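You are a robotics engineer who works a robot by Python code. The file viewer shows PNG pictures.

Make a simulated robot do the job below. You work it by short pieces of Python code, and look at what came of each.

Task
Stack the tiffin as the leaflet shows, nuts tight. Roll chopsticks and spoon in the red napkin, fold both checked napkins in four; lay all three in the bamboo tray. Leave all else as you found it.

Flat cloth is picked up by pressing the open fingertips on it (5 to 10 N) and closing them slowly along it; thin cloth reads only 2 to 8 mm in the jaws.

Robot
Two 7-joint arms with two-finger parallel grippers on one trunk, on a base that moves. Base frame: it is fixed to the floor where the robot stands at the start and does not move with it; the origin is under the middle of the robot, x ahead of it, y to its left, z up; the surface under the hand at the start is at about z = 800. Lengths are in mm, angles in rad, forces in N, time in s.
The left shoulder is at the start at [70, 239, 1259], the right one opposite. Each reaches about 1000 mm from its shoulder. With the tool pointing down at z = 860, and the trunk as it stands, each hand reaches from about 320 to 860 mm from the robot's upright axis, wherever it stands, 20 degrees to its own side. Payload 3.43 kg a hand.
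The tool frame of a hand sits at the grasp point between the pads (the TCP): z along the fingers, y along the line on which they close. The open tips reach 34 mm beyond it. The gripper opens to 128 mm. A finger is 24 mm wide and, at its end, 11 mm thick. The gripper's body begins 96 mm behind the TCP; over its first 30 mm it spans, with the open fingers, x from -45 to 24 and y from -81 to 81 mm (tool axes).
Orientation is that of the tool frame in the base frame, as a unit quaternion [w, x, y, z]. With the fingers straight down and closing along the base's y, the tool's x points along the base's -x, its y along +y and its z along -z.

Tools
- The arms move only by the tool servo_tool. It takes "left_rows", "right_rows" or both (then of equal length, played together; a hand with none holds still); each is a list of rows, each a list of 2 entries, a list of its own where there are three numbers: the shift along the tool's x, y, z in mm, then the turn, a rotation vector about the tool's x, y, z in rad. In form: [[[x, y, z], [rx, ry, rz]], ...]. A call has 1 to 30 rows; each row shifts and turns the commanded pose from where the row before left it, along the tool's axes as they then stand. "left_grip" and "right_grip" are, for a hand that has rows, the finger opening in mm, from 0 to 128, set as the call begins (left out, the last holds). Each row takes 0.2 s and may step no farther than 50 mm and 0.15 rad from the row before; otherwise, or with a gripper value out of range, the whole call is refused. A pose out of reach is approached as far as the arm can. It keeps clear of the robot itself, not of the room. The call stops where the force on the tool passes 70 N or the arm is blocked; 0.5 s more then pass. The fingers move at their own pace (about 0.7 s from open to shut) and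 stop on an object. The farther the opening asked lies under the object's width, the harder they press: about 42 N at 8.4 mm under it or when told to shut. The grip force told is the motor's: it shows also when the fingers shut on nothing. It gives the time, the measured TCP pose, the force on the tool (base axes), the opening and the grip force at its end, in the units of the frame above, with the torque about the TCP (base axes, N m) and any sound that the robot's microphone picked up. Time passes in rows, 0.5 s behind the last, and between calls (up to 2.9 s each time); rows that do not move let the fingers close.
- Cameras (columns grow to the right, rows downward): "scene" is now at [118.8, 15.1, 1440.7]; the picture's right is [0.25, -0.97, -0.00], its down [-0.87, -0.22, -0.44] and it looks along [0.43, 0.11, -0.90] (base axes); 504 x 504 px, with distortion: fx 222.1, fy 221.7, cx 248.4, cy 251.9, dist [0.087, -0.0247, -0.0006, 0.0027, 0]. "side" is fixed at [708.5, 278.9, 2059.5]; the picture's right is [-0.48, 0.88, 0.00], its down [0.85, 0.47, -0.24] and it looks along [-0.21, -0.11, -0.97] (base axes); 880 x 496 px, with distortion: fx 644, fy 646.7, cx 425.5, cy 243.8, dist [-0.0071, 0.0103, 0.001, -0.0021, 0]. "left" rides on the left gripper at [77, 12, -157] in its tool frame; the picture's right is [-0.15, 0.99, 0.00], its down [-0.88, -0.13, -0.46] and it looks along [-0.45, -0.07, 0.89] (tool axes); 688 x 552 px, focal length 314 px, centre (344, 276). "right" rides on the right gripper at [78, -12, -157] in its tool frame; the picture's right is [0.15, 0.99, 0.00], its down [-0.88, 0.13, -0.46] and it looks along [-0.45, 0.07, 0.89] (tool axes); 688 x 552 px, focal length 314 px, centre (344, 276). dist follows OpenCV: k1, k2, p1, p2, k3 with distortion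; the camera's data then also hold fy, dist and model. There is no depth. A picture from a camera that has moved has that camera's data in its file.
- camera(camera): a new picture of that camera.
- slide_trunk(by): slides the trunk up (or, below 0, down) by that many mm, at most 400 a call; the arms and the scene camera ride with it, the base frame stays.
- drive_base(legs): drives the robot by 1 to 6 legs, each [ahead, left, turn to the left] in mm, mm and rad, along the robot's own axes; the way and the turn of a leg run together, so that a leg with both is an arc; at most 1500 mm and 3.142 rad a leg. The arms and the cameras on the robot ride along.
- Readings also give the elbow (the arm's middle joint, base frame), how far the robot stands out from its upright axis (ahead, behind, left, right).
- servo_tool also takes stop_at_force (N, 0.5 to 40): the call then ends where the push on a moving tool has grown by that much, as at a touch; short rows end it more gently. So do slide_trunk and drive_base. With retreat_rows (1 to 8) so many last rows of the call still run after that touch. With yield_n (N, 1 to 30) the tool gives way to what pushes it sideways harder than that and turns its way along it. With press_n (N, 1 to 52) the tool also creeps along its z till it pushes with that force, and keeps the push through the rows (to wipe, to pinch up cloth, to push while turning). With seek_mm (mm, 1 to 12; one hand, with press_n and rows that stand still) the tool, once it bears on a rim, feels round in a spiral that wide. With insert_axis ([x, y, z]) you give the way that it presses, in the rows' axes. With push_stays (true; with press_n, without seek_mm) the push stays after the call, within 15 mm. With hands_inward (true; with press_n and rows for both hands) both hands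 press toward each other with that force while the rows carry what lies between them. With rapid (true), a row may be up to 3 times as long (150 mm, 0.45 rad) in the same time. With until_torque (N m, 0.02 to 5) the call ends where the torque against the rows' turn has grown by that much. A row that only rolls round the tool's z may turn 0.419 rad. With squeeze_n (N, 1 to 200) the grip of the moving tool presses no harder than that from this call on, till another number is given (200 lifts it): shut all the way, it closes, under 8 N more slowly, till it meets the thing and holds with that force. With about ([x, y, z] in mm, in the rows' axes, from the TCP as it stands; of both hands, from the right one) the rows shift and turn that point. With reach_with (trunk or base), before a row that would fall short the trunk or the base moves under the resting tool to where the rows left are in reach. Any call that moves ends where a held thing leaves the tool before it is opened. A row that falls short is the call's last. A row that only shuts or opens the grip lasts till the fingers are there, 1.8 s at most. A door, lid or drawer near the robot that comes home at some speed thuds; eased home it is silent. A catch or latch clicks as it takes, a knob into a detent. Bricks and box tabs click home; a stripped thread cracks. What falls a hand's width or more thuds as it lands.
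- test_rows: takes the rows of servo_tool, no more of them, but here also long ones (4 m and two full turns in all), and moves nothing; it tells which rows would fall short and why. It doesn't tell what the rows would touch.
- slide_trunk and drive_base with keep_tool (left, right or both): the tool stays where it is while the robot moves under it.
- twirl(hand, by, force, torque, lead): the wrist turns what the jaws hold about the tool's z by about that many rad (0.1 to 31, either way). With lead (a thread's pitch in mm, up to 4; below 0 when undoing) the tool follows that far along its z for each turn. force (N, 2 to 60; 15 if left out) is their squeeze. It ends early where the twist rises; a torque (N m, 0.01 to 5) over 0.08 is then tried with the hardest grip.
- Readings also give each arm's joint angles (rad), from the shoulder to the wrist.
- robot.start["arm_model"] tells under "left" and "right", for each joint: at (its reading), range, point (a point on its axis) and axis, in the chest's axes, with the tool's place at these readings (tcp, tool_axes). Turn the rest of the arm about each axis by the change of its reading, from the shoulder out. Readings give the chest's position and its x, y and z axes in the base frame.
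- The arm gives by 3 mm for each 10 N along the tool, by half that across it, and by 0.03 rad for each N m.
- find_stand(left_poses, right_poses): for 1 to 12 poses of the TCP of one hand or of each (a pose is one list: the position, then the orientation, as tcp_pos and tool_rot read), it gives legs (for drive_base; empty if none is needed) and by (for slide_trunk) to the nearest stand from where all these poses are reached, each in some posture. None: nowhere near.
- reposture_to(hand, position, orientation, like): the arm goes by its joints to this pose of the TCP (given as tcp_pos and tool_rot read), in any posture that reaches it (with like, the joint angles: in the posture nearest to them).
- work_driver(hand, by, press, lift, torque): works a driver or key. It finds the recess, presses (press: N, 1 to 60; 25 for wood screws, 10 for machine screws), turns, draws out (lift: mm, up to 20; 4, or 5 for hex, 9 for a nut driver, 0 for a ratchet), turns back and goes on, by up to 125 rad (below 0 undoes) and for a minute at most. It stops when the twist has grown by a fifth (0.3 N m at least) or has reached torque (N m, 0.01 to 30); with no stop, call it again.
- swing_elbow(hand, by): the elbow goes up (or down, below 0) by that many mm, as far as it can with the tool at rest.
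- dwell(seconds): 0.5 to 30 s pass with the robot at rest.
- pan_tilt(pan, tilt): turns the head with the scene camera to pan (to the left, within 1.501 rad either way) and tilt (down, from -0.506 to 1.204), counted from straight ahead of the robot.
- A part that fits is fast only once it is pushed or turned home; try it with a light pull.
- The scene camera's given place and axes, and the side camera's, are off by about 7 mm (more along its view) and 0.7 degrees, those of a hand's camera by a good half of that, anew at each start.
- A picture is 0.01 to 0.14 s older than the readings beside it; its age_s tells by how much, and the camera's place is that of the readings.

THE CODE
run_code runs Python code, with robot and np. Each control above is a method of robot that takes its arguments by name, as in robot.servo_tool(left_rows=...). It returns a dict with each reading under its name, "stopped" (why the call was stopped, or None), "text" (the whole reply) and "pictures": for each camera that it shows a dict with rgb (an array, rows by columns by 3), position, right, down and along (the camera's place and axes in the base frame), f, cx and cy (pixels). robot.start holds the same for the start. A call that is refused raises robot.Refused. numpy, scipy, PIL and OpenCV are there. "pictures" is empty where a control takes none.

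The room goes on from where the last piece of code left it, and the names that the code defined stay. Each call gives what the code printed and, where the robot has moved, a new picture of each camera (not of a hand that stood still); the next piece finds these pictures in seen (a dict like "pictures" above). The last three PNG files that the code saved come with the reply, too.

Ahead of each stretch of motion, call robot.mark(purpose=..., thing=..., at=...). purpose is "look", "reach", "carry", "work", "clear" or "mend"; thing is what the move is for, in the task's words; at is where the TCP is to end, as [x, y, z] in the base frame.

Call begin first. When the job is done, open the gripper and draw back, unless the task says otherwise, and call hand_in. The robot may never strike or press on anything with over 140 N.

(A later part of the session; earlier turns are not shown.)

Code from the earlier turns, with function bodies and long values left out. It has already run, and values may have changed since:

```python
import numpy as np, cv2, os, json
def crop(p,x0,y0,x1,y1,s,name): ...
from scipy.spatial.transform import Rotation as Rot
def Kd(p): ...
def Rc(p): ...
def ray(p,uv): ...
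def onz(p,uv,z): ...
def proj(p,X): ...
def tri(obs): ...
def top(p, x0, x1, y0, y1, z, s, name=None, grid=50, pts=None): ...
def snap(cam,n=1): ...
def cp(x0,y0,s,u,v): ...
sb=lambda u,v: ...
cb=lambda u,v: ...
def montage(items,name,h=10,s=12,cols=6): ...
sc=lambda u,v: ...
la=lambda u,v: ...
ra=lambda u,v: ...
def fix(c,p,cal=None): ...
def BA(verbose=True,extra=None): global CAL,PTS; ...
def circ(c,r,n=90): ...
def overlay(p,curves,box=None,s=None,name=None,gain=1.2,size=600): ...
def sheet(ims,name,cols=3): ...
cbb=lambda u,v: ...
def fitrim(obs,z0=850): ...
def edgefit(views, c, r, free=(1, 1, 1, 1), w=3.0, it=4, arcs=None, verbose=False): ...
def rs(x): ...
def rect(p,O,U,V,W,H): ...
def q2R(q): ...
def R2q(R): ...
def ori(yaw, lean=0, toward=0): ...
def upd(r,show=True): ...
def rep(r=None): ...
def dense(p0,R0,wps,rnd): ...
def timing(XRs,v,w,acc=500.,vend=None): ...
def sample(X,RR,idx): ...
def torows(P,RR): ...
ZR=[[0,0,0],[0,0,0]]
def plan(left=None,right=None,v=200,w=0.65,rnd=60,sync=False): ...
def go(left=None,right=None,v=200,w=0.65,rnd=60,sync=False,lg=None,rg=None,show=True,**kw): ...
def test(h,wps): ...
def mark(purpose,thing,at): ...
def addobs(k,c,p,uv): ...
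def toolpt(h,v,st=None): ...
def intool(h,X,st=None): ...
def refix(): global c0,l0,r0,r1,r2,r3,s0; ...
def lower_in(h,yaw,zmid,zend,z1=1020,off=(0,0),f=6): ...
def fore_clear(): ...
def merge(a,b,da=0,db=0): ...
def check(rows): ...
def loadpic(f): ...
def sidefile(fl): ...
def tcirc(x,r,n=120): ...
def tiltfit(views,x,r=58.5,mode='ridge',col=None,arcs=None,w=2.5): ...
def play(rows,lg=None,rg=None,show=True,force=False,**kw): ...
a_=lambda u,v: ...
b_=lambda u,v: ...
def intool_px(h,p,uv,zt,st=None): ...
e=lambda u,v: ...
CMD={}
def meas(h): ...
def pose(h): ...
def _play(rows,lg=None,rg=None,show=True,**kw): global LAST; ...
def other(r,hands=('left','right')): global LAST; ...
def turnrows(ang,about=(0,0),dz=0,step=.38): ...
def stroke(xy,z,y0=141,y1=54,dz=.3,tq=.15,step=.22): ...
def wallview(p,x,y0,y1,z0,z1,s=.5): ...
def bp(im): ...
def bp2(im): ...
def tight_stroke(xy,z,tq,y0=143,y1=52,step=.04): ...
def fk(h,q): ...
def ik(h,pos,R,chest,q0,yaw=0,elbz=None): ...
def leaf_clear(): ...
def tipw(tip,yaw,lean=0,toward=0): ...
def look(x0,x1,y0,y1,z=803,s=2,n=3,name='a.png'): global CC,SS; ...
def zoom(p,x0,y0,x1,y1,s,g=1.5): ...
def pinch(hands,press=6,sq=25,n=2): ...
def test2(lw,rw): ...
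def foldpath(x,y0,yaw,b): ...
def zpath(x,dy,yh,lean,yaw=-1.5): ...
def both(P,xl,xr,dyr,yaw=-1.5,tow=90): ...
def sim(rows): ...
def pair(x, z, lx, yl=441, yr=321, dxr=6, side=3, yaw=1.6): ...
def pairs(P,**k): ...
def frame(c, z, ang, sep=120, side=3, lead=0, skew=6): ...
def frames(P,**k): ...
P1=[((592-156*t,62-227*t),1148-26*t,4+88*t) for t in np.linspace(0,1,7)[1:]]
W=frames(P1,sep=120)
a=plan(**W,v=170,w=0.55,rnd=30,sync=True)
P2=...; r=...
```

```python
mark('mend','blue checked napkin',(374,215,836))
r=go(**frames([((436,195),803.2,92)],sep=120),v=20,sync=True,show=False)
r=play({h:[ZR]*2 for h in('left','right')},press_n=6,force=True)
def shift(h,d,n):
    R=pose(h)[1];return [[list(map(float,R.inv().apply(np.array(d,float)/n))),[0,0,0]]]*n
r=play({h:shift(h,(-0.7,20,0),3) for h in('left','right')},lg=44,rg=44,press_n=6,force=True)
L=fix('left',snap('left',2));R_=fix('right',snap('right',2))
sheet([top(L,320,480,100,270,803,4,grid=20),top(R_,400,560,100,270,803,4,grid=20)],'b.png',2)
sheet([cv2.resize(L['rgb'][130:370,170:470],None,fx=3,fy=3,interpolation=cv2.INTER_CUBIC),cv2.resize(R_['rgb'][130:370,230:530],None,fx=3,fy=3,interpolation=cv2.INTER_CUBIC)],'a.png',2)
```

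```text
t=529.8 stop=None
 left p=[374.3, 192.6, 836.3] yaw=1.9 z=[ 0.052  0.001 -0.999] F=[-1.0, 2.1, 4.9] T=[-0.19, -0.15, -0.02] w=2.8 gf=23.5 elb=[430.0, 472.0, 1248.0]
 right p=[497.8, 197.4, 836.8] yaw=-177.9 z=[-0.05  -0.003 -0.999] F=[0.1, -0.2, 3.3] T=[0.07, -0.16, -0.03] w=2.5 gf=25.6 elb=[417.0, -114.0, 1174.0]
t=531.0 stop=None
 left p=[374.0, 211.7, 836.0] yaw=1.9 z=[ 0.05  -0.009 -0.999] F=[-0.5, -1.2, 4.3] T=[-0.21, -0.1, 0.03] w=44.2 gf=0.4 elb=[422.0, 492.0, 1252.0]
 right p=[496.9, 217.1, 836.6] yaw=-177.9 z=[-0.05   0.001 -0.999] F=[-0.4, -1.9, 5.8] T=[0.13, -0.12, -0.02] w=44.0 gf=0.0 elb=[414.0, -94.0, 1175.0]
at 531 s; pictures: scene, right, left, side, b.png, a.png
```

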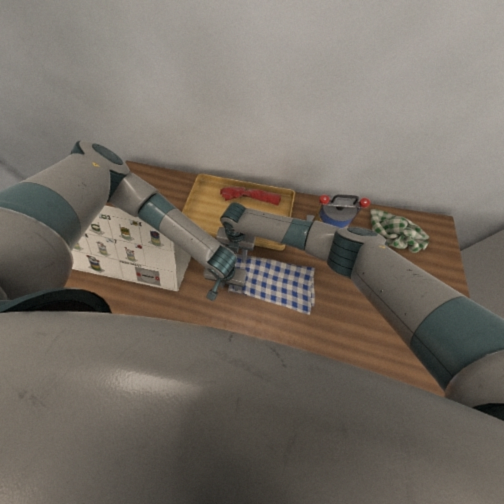

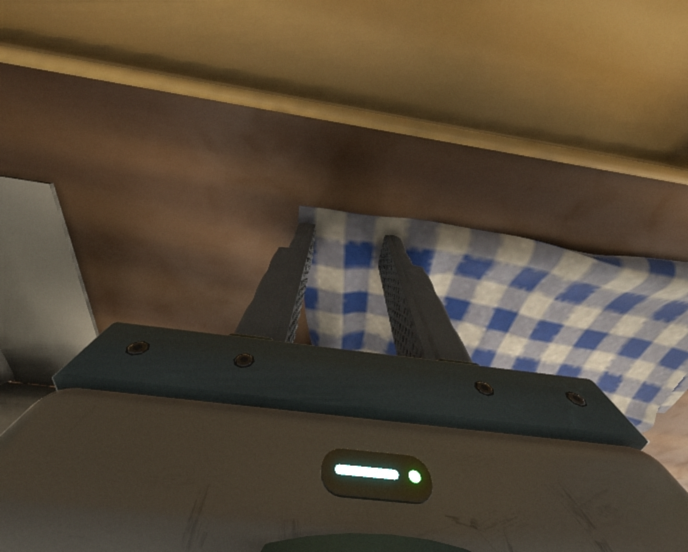

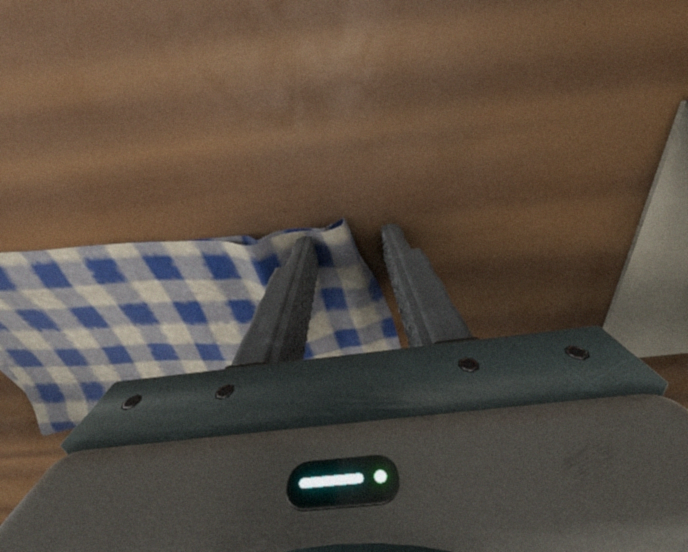

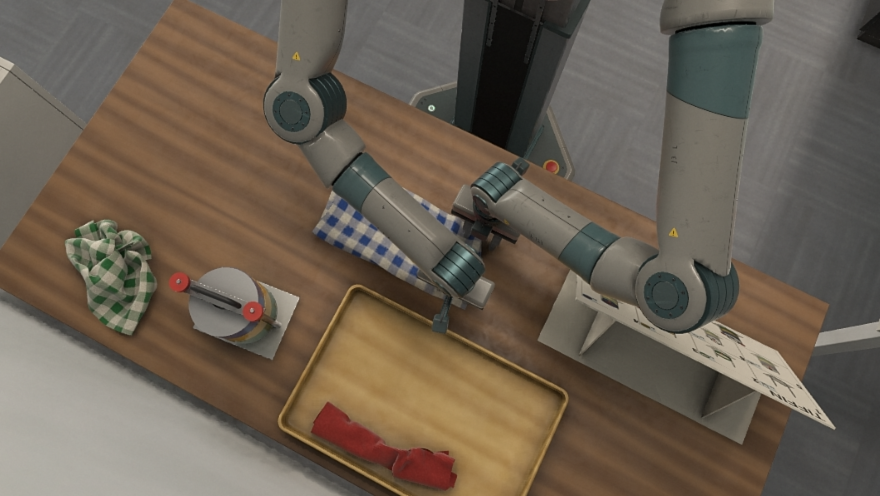

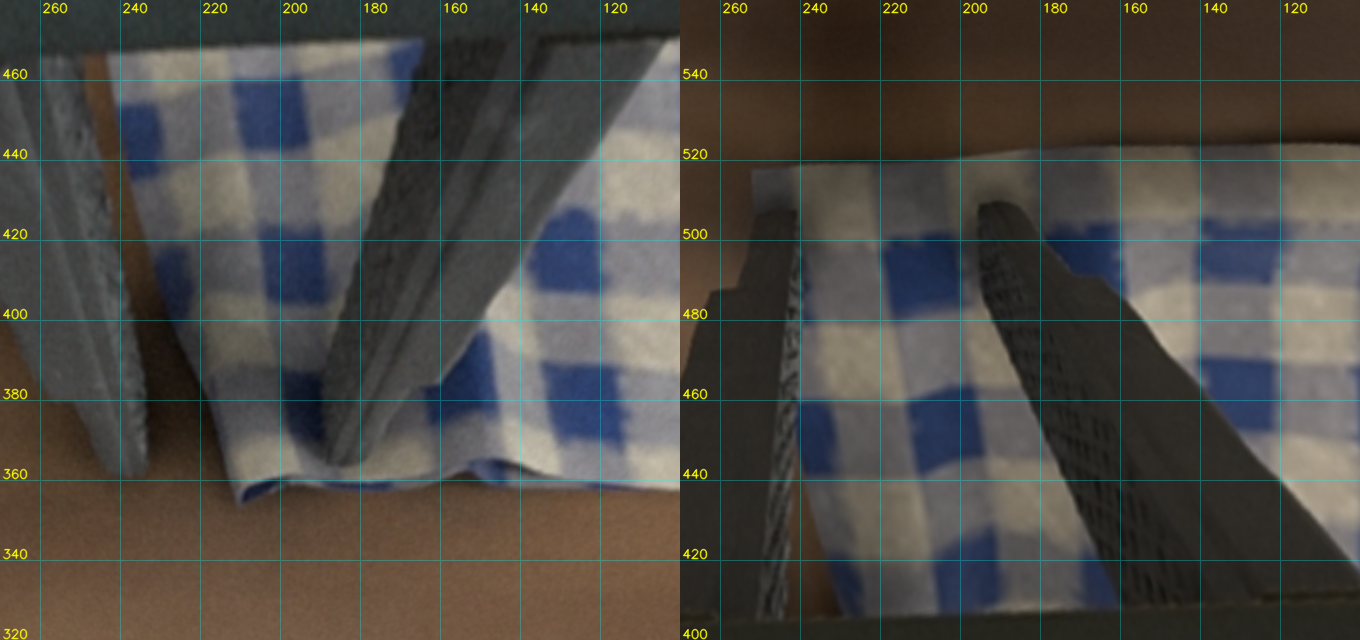

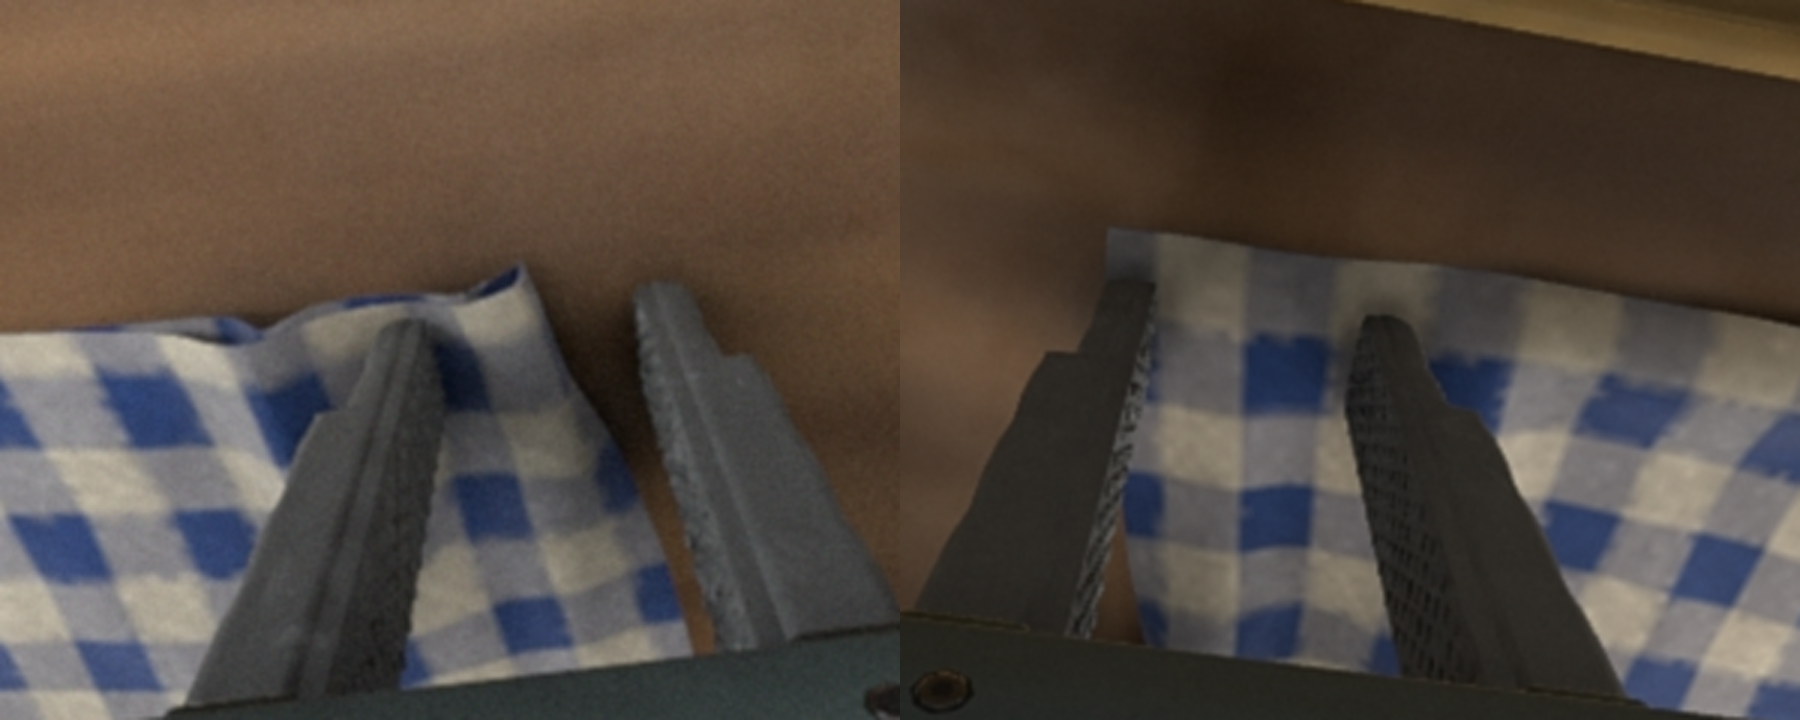

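```python
CMD.pop('left',None);CMD.pop('right',None)
mark('mend','blue checked napkin',(392,-78,866))
lw=[tipw((376,208,835),2,3,0),tipw((385,60,860),2,3,0),tipw((394,-78,832),0,5,50)]
rw=[tipw((495,213,835),182,3,180),tipw((493,62,860),182,3,180),tipw((490,-72,832),180,3.5,180)]
r=go(left=lw,right=rw,v=190,rnd=30,sync=True)
L=fix('left',snap('left',3));R_=fix('right',snap('right',3))
sheet([top(L,320,480,-140,20,802,5,grid=10),top(R_,400,560,-140,20,802,5,grid=10)],'b.png',2)
look(280,580,-160,280,z=803,s=2,n=2,name='a.png')
```

```text
t=534.7 stop=None
 left p=[392.1, -78.8, 859.3] yaw=0.3 z=[ 0.054  0.076 -0.996] F=[-0.8, 0.5, -0.8] T=[-0.07, -0.14, 0.01] w=44.0 gf=0.1 elb=[444.0, 209.0, 1226.0]
 right p=[492.3, -71.5, 864.2] yaw=180.0 z=[-0.064  0.002 -0.998] F=[-0.2, -0.2, 0.5] T=[0.04, -0.06, 0.0] w=44.2 gf=0.0 elb=[391.0, -371.0, 1210.0]
at 535 s; pictures: scene, right, left, side, b.png, a.png
```

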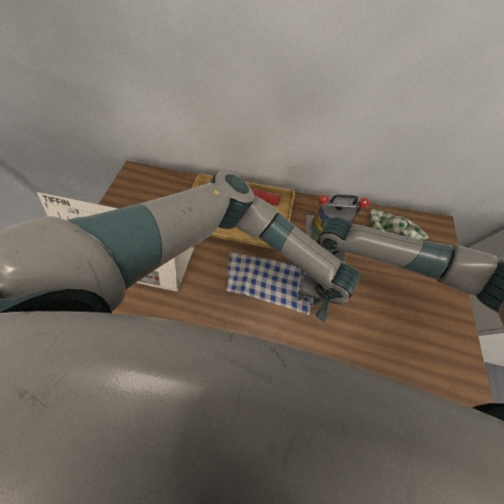

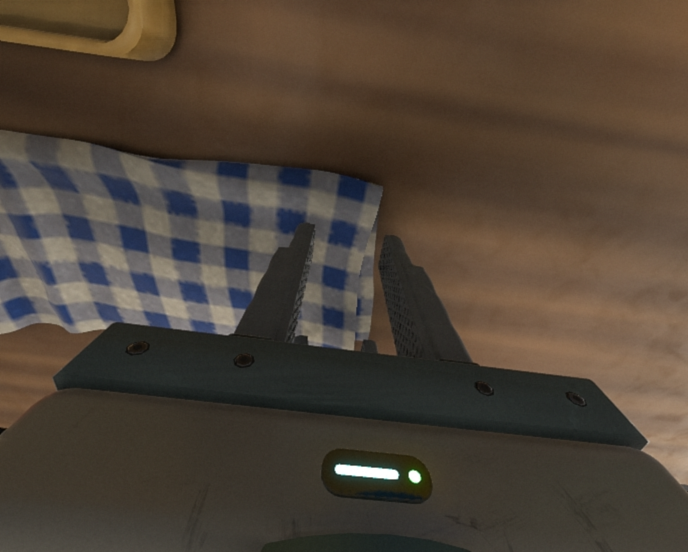

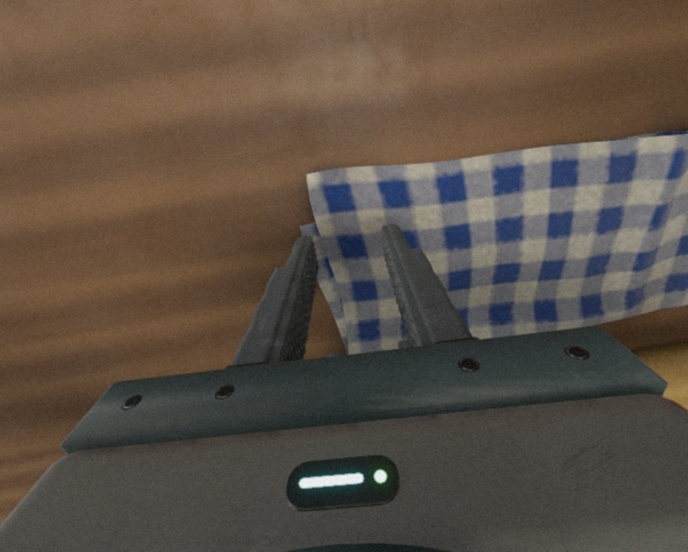

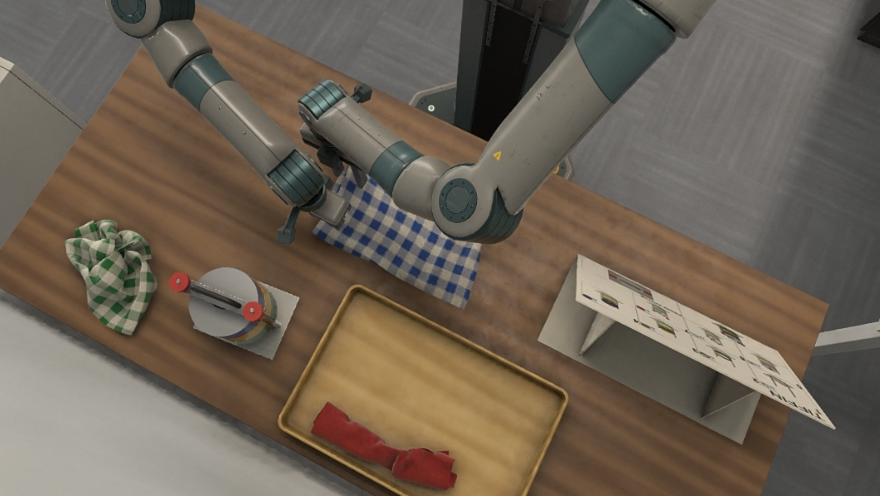

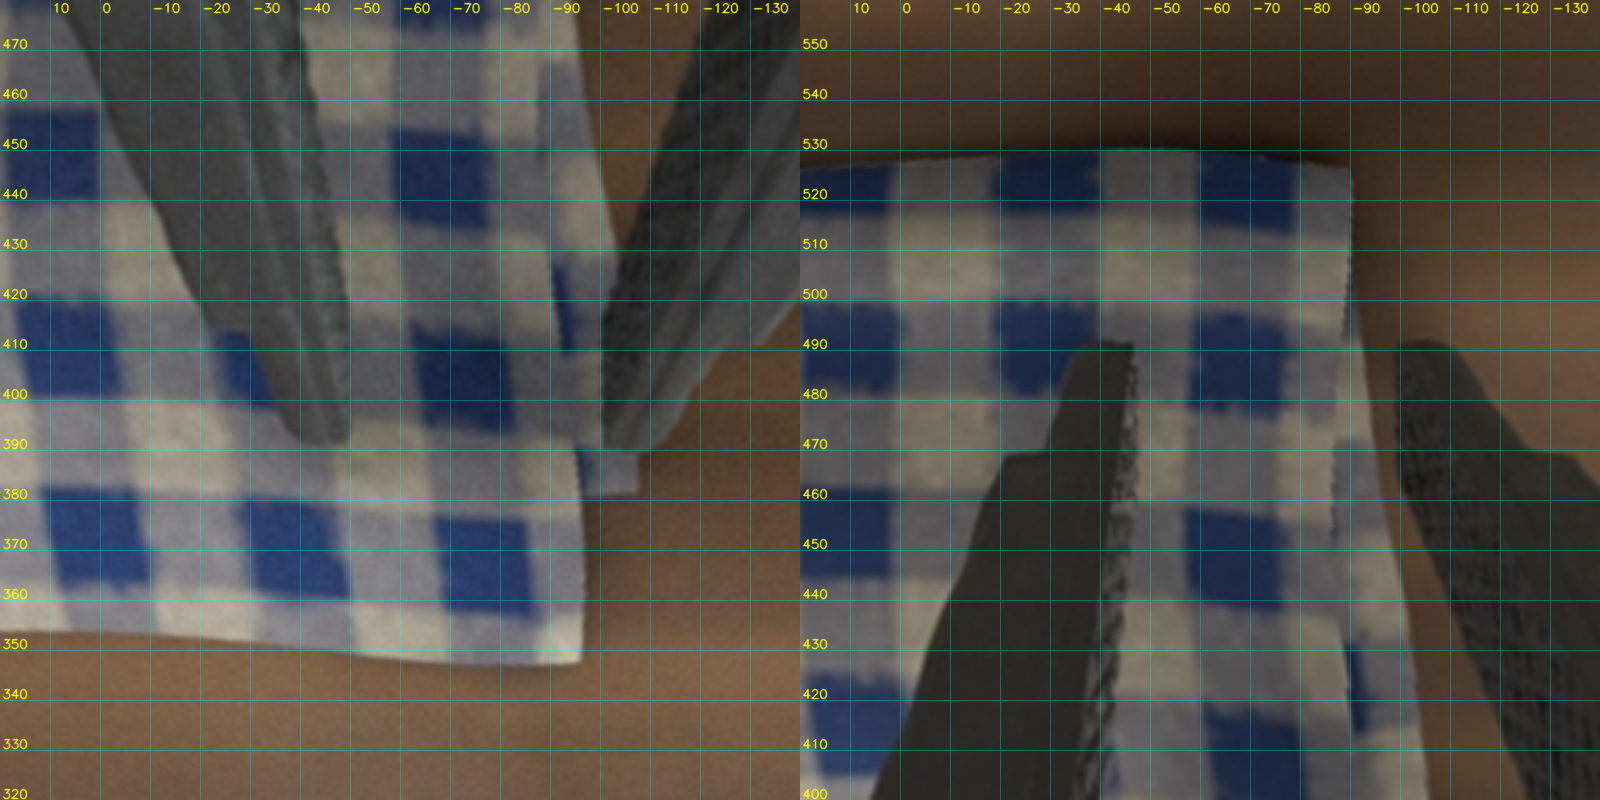

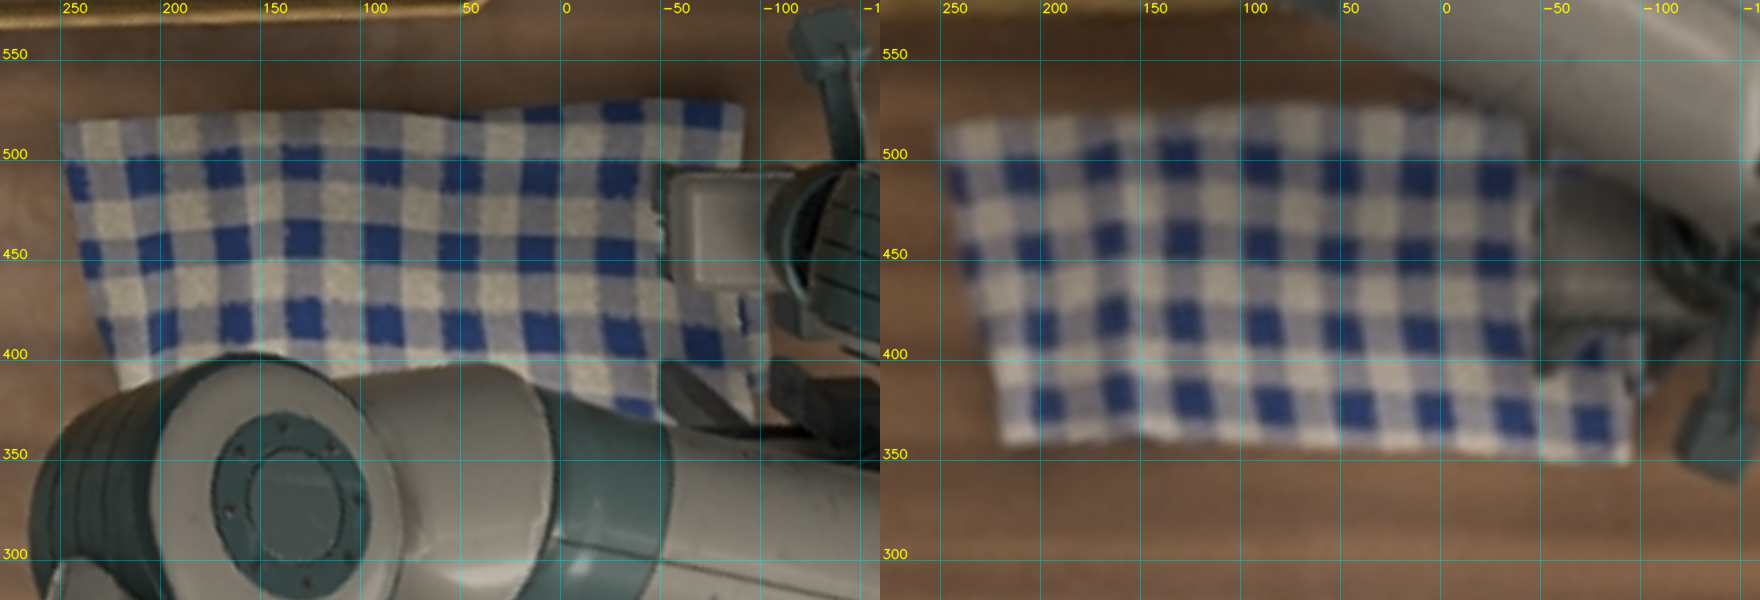

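```python
mark('mend','blue checked napkin',(525,-60,836))
r=go(left=[tipw((395,-76.5,805.5),1,4.2,70)],right=[tipw((491,-60,805),180,3,180)],v=50)
if not r['stopped']:
    r=play({h:[ZR]*3 for h in('left','right')},press_n=5,force=True)
    r=play({'left':[ZR]*6,'right':shift('right',(33,1,0),6)},press_n=5,force=True)
L=fix('left',snap('left',3));R_=fix('right',snap('right',3))
sheet([top(L,320,480,-140,20,802,5,grid=10),top(R_,420,580,-140,20,802,5,grid=10)],'b.png',2)
look(280,580,-160,280,z=803,s=2,n=2,name='a.png')
```

```text
t=536.0 stop=None
 left p=[393.5, -78.2, 837.5] yaw=1.0 z=[ 0.025  0.076 -0.997] F=[-1.2, 1.6, 4.3] T=[-0.28, -0.13, -0.01] w=44.0 gf=0.0 elb=[435.0, 209.0, 1213.0]
 right p=[492.1, -59.6, 838.4] yaw=-180.0 z=[-0.056 -0.004 -0.998] F=[0.0, -0.4, 0.9] T=[0.06, -0.02, 0.01] w=44.2 gf=0.0 elb=[389.0, -354.0, 1195.0]
t=536.8 stop=None
 left p=[393.6, -78.3, 837.5] yaw=1.0 z=[ 0.025  0.076 -0.997] F=[-1.4, 1.9, 4.9] T=[-0.26, -0.09, -0.02] w=43.8 gf=0.1 elb=[435.0, 209.0, 1213.0]
 right p=[492.7, -59.4, 836.6] yaw=-180.0 z=[-0.056 -0.004 -0.998] F=[-0.9, -0.8, 2.0] T=[0.04, -0.14, -0.01] w=44.2 gf=0.0 elb=[389.0, -353.0, 1194.0]
t=538.7 stop=None
 left p=[394.0, -78.5, 837.5] yaw=1.0 z=[ 0.025  0.076 -0.997] F=[-0.5, 1.7, 5.0] T=[-0.26, -0.15, 0.01] w=44.0 gf=0.1 elb=[435.0, 209.0, 1213.0]
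 right p=[524.2, -57.5, 836.4] yaw=-180.0 z=[-0.058 -0.004 -0.998] F=[-3.1, -0.2, 5.5] T=[-0.04, -0.07, -0.02] w=44.0 gf=0.0 elb=[400.0, -340.0, 1199.1]
at 539 s; pictures: scene, right, left, side, b.png, a.png
```

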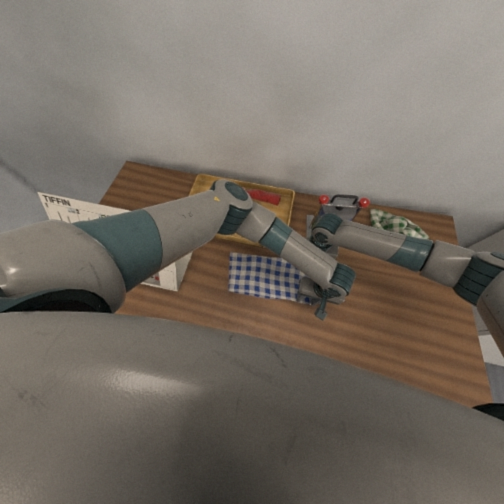

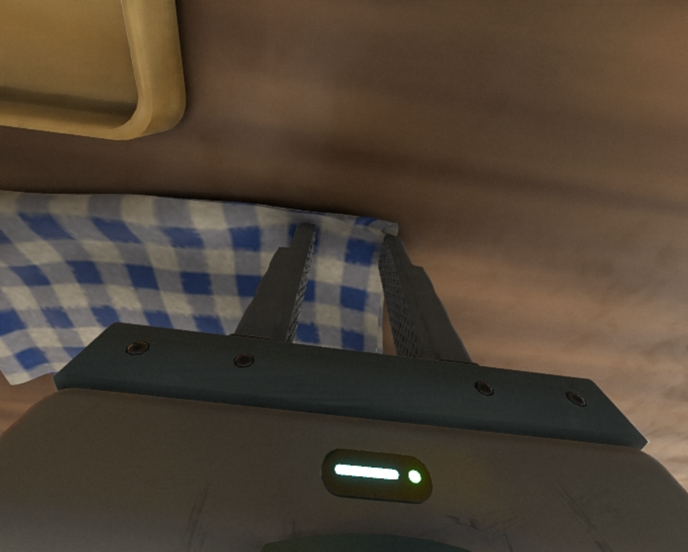

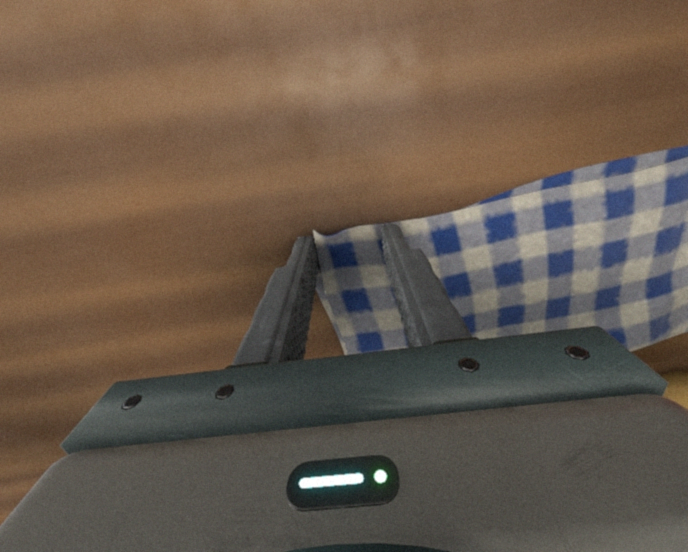

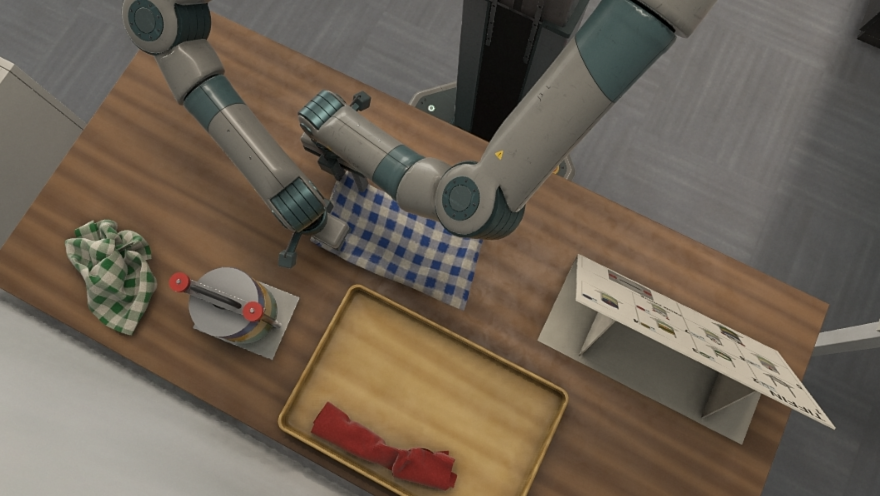

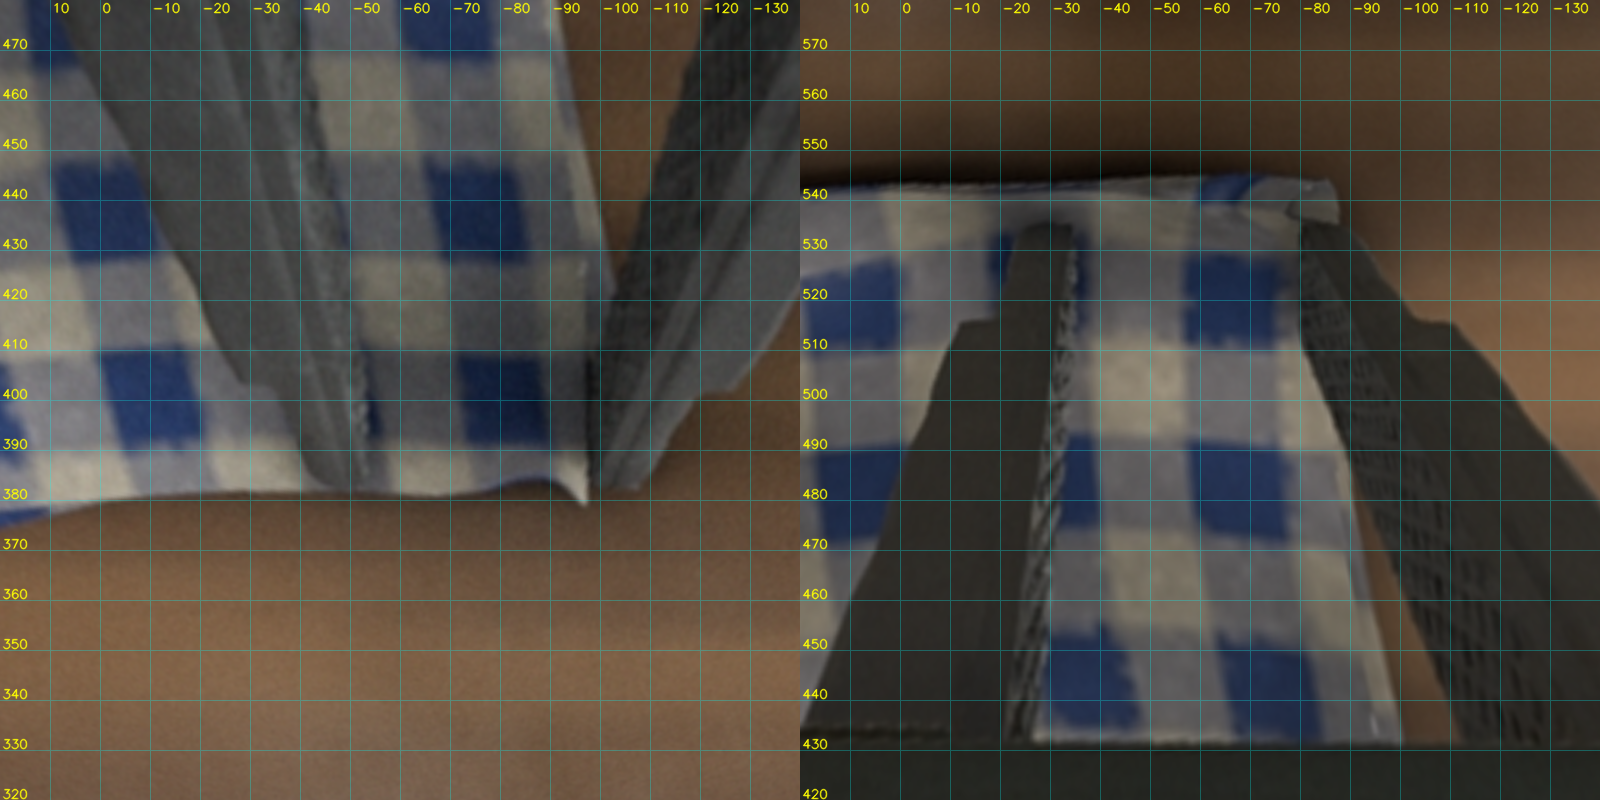

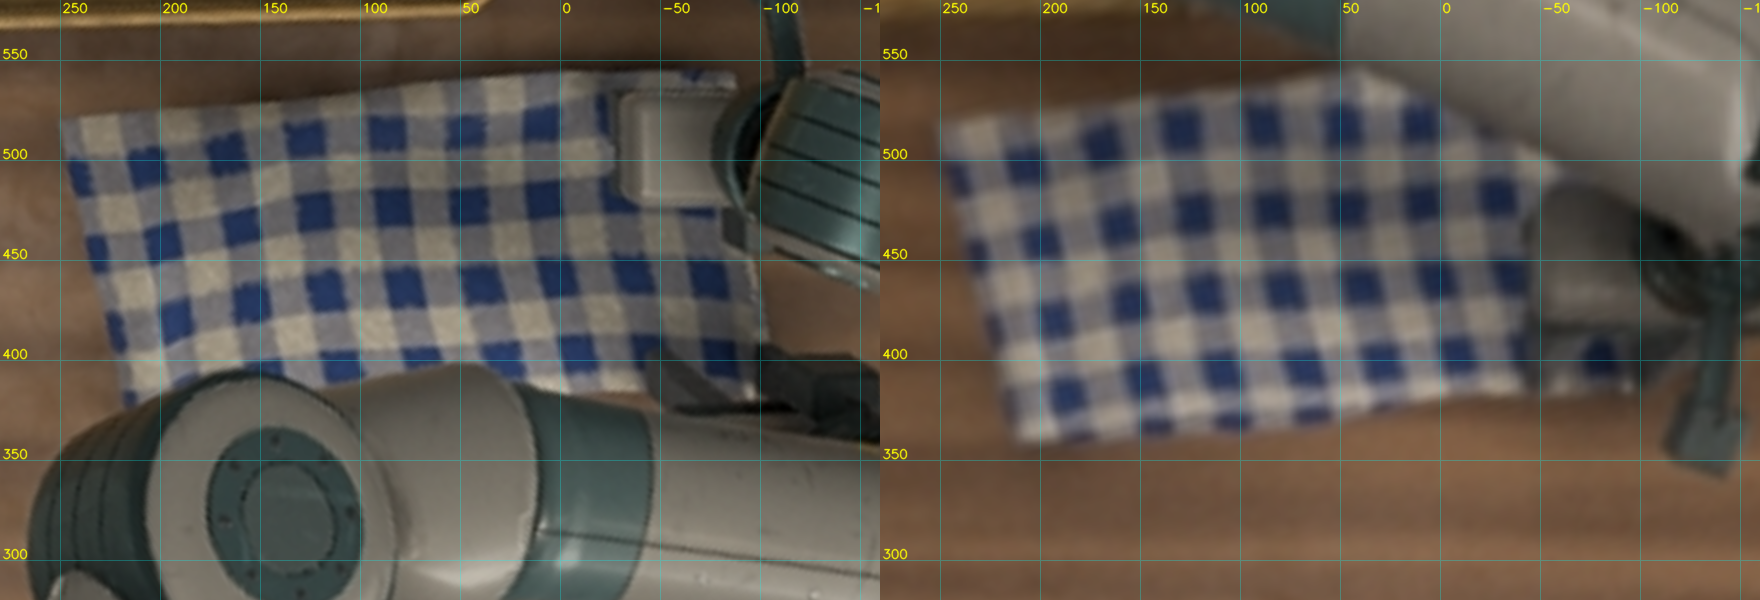

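```python
mark('reach','blue checked napkin',(394,-77,836))
CMD.pop('left',None)
r=go(left=[tipw((395,-76.3,801.6),1,1.9,39)],v=10,w=0.15,force=True)
r=play({h:[ZR]*2 for h in('left','right')},press_n=8,force=True)
r=play({h:[ZR]*2 for h in('left','right')},lg=0,rg=0,press_n=8,squeeze_n=7,force=True)
L=fix('left',snap('left',2));R_=fix('right',snap('right',2))
sheet([cv2.resize(L['rgb'][130:370,230:530],None,fx=3,fy=3,interpolation=cv2.INTER_CUBIC),cv2.resize(R_['rgb'][130:370,170:470],None,fx=3,fy=3,interpolation=cv2.INTER_CUBIC)],'a.png',2)
```

```text
t=539.5 stop=None
 left p=[394.0, -76.7, 836.0] yaw=1.2 z=[ 0.026  0.022 -0.999] F=[0.4, 1.4, 4.7] T=[-0.13, -0.12, 0.02] w=44.0 gf=0.0 elb=[437.0, 224.0, 1210.0]
t=540.0 stop=None
 left p=[394.0, -76.7, 835.9] yaw=1.2 z=[ 0.026  0.022 -0.999] F=[0.8, 2.1, 6.6] T=[-0.18, -0.1, 0.02] w=43.8 gf=0.1 elb=[437.0, 224.0, 1209.0]
 right p=[524.7, -57.4, 836.4] yaw=-180.0 z=[-0.058 -0.004 -0.998] F=[-3.5, -0.2, 6.8] T=[-0.07, -0.07, -0.02] w=44.0 gf=0.1 elb=[400.0, -340.0, 1199.1]
t=543.7 stop=None
 left p=[394.1, -77.8, 835.6] yaw=1.2 z=[ 0.032  0.022 -0.999] F=[1.3, 1.0, 9.1] T=[-0.05, -0.13, 0.03] w=2.8 gf=9.7 elb=[436.0, 223.0, 1208.0]
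 right p=[524.8, -57.1, 837.0] yaw=179.8 z=[-0.058  0.004 -0.998] F=[-3.5, -1.0, 7.8] T=[0.05, -0.03, 0.0] w=6.0 gf=9.1 elb=[400.0, -341.0, 1199.0]
at 544 s; pictures: scene, right, left, side, a.png
```

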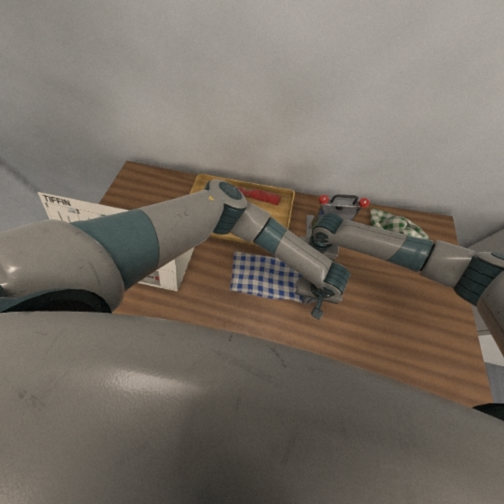

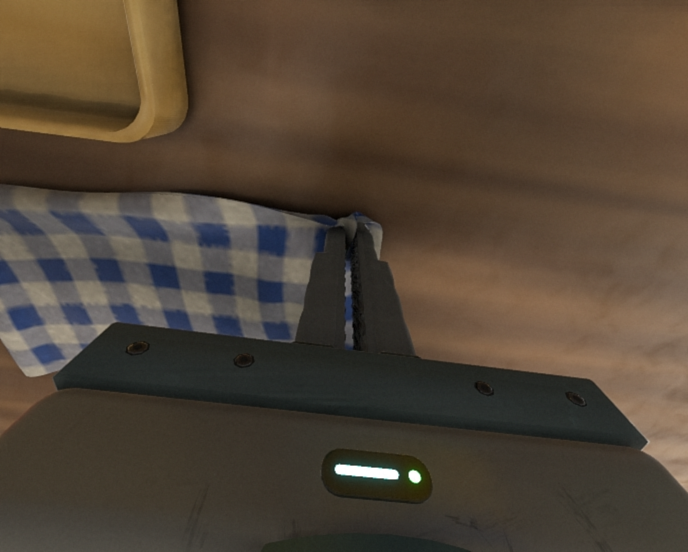

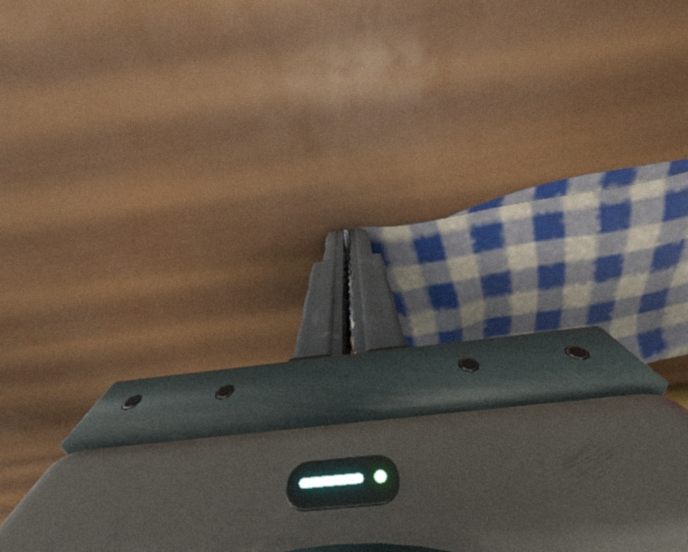

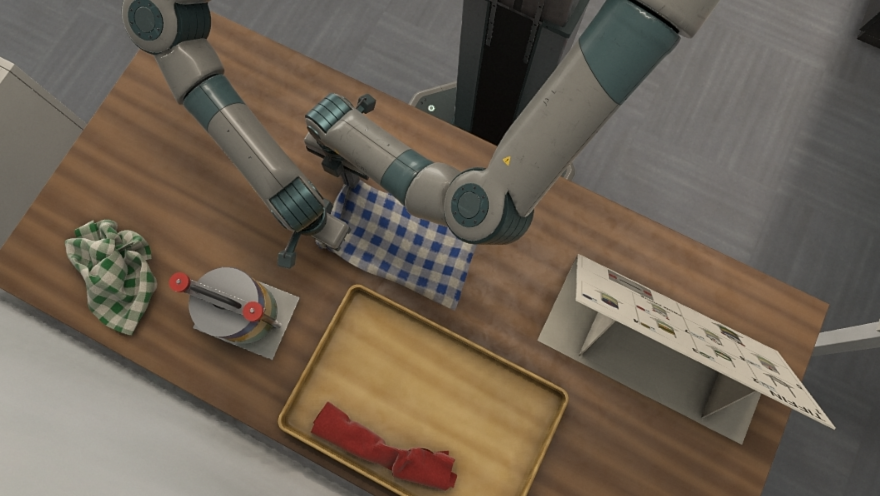

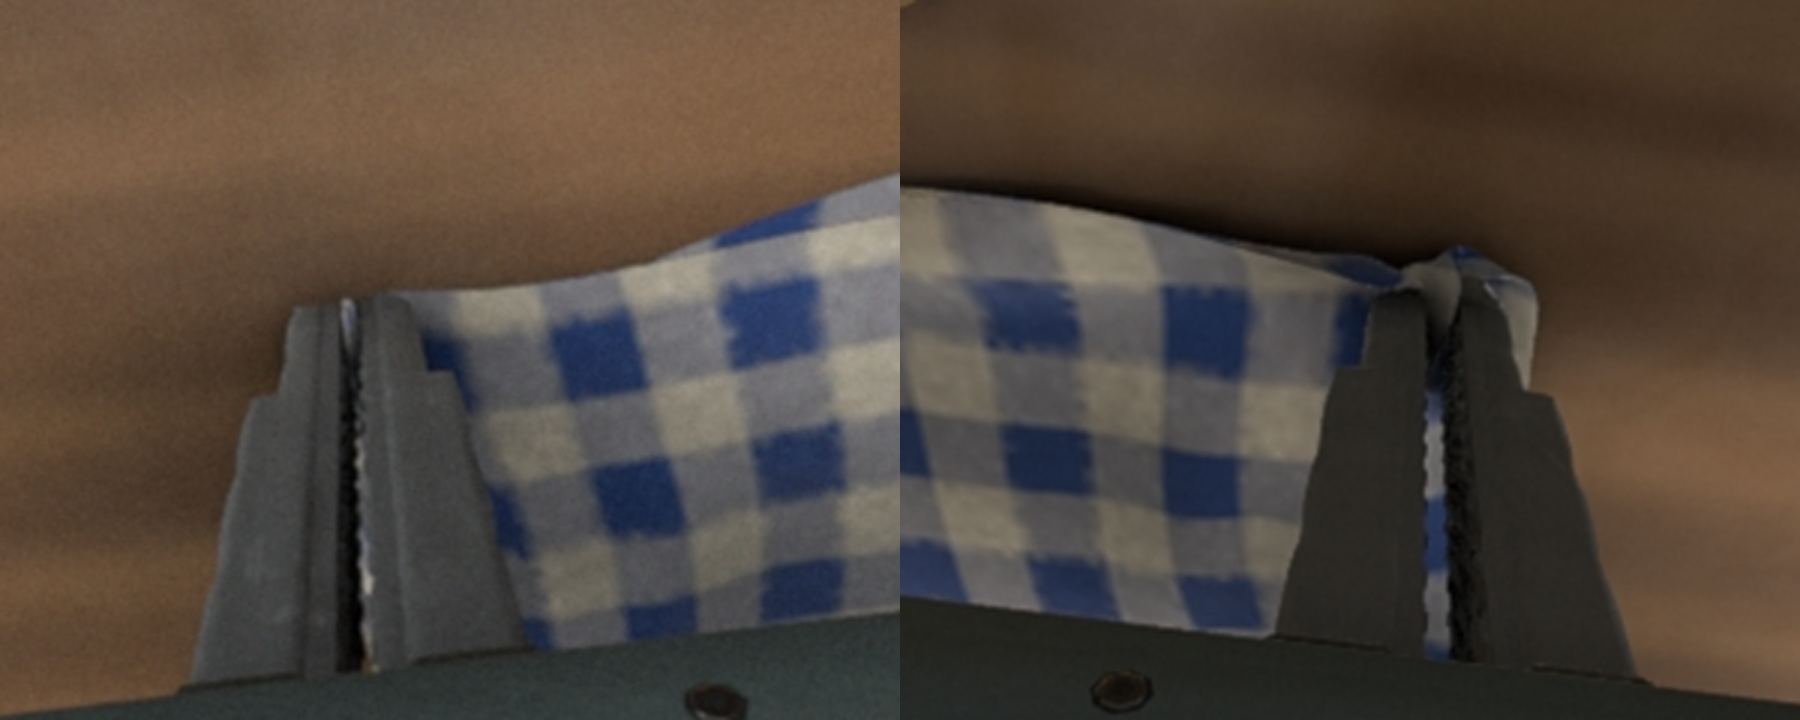

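```python
r=play({h:[ZR]*1 for h in('left','right')},lg=0,rg=0,squeeze_n=25,force=True)
CMD.pop('left',None);CMD.pop('right',None)
def fb(xn,y,z,ly=0,sep=129,dy=3.6,yaw=-1,sn=0.5,sf=4):
    # near (left) and far (right) hand, one behind the other; ly: lean of the fingers toward +y
    return (tipw((xn,y,z),yaw,np.hypot(sn,ly),np.degrees(np.arctan2(ly,sn))),
            tipw((xn+np.sqrt(sep**2-dy**2),y+dy,z),180+yaw,np.hypot(sf,ly),np.degrees(np.arctan2(ly,-sf))))
def fbs(P,**k):
    W=[fb(*p,**k) for p in P];return dict(left=[w[0] for w in W],right=[w[1] for w in W])
mark('carry','blue checked napkin',(602,205,1150))
A=[fb(395,-70,830,dy=20,yaw=1),fb(400,-20,980,dy=14,yaw=0),fb(440,-10,1150)]
r=go(left=[a[0] for a in A],right=[a[1] for a in A],v=150,rnd=40,sync=True)
SS=fix('side',snap('side',1));CC=fix('scene',snap('scene',2))
L=fix('left',snap('left',1));R_=fix('right',snap('right',1))
sheet([cv2.resize(SS['rgb'][80:330,230:480],None,fx=3,fy=3,interpolation=cv2.INTER_CUBIC),cv2.resize(CC['rgb'][180:350,220:390],None,fx=4.4,fy=4.4,interpolation=cv2.INTER_CUBIC)],'a.png',2)
```

```text
t=544.4 stop=None
 left p=[394.0, -77.6, 835.6] yaw=1.2 z=[ 0.032  0.02  -0.999] F=[2.3, -0.9, 8.6] T=[-0.12, -0.17, 0.02] w=2.5 gf=24.1 elb=[436.0, 224.0, 1208.0]
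 right p=[524.5, -56.2, 837.7] yaw=179.9 z=[-0.058  0.002 -0.998] F=[-4.8, 0.5, 9.7] T=[0.14, -0.02, 0.02] w=3.8 gf=24.0 elb=[400.0, -340.0, 1199.0]
t=547.7 stop=None
 left p=[441.2, -9.2, 1180.3] yaw=-1.1 z=[ 0.008  0.002 -1.   ] F=[-0.2, 0.1, -0.9] T=[-0.02, -0.12, 0.02] w=2.5 gf=24.0 elb=[518.0, 319.0, 1426.0]
 right p=[570.8, -6.8, 1179.4] yaw=179.3 z=[-0.066 -0.006 -0.998] F=[-0.6, 0.1, 0.2] T=[-0.02, -0.06, -0.01] w=2.0 gf=21.9 elb=[487.0, -327.0, 1373.0]
at 549 s; pictures: scene, right, left, side, a.png
```

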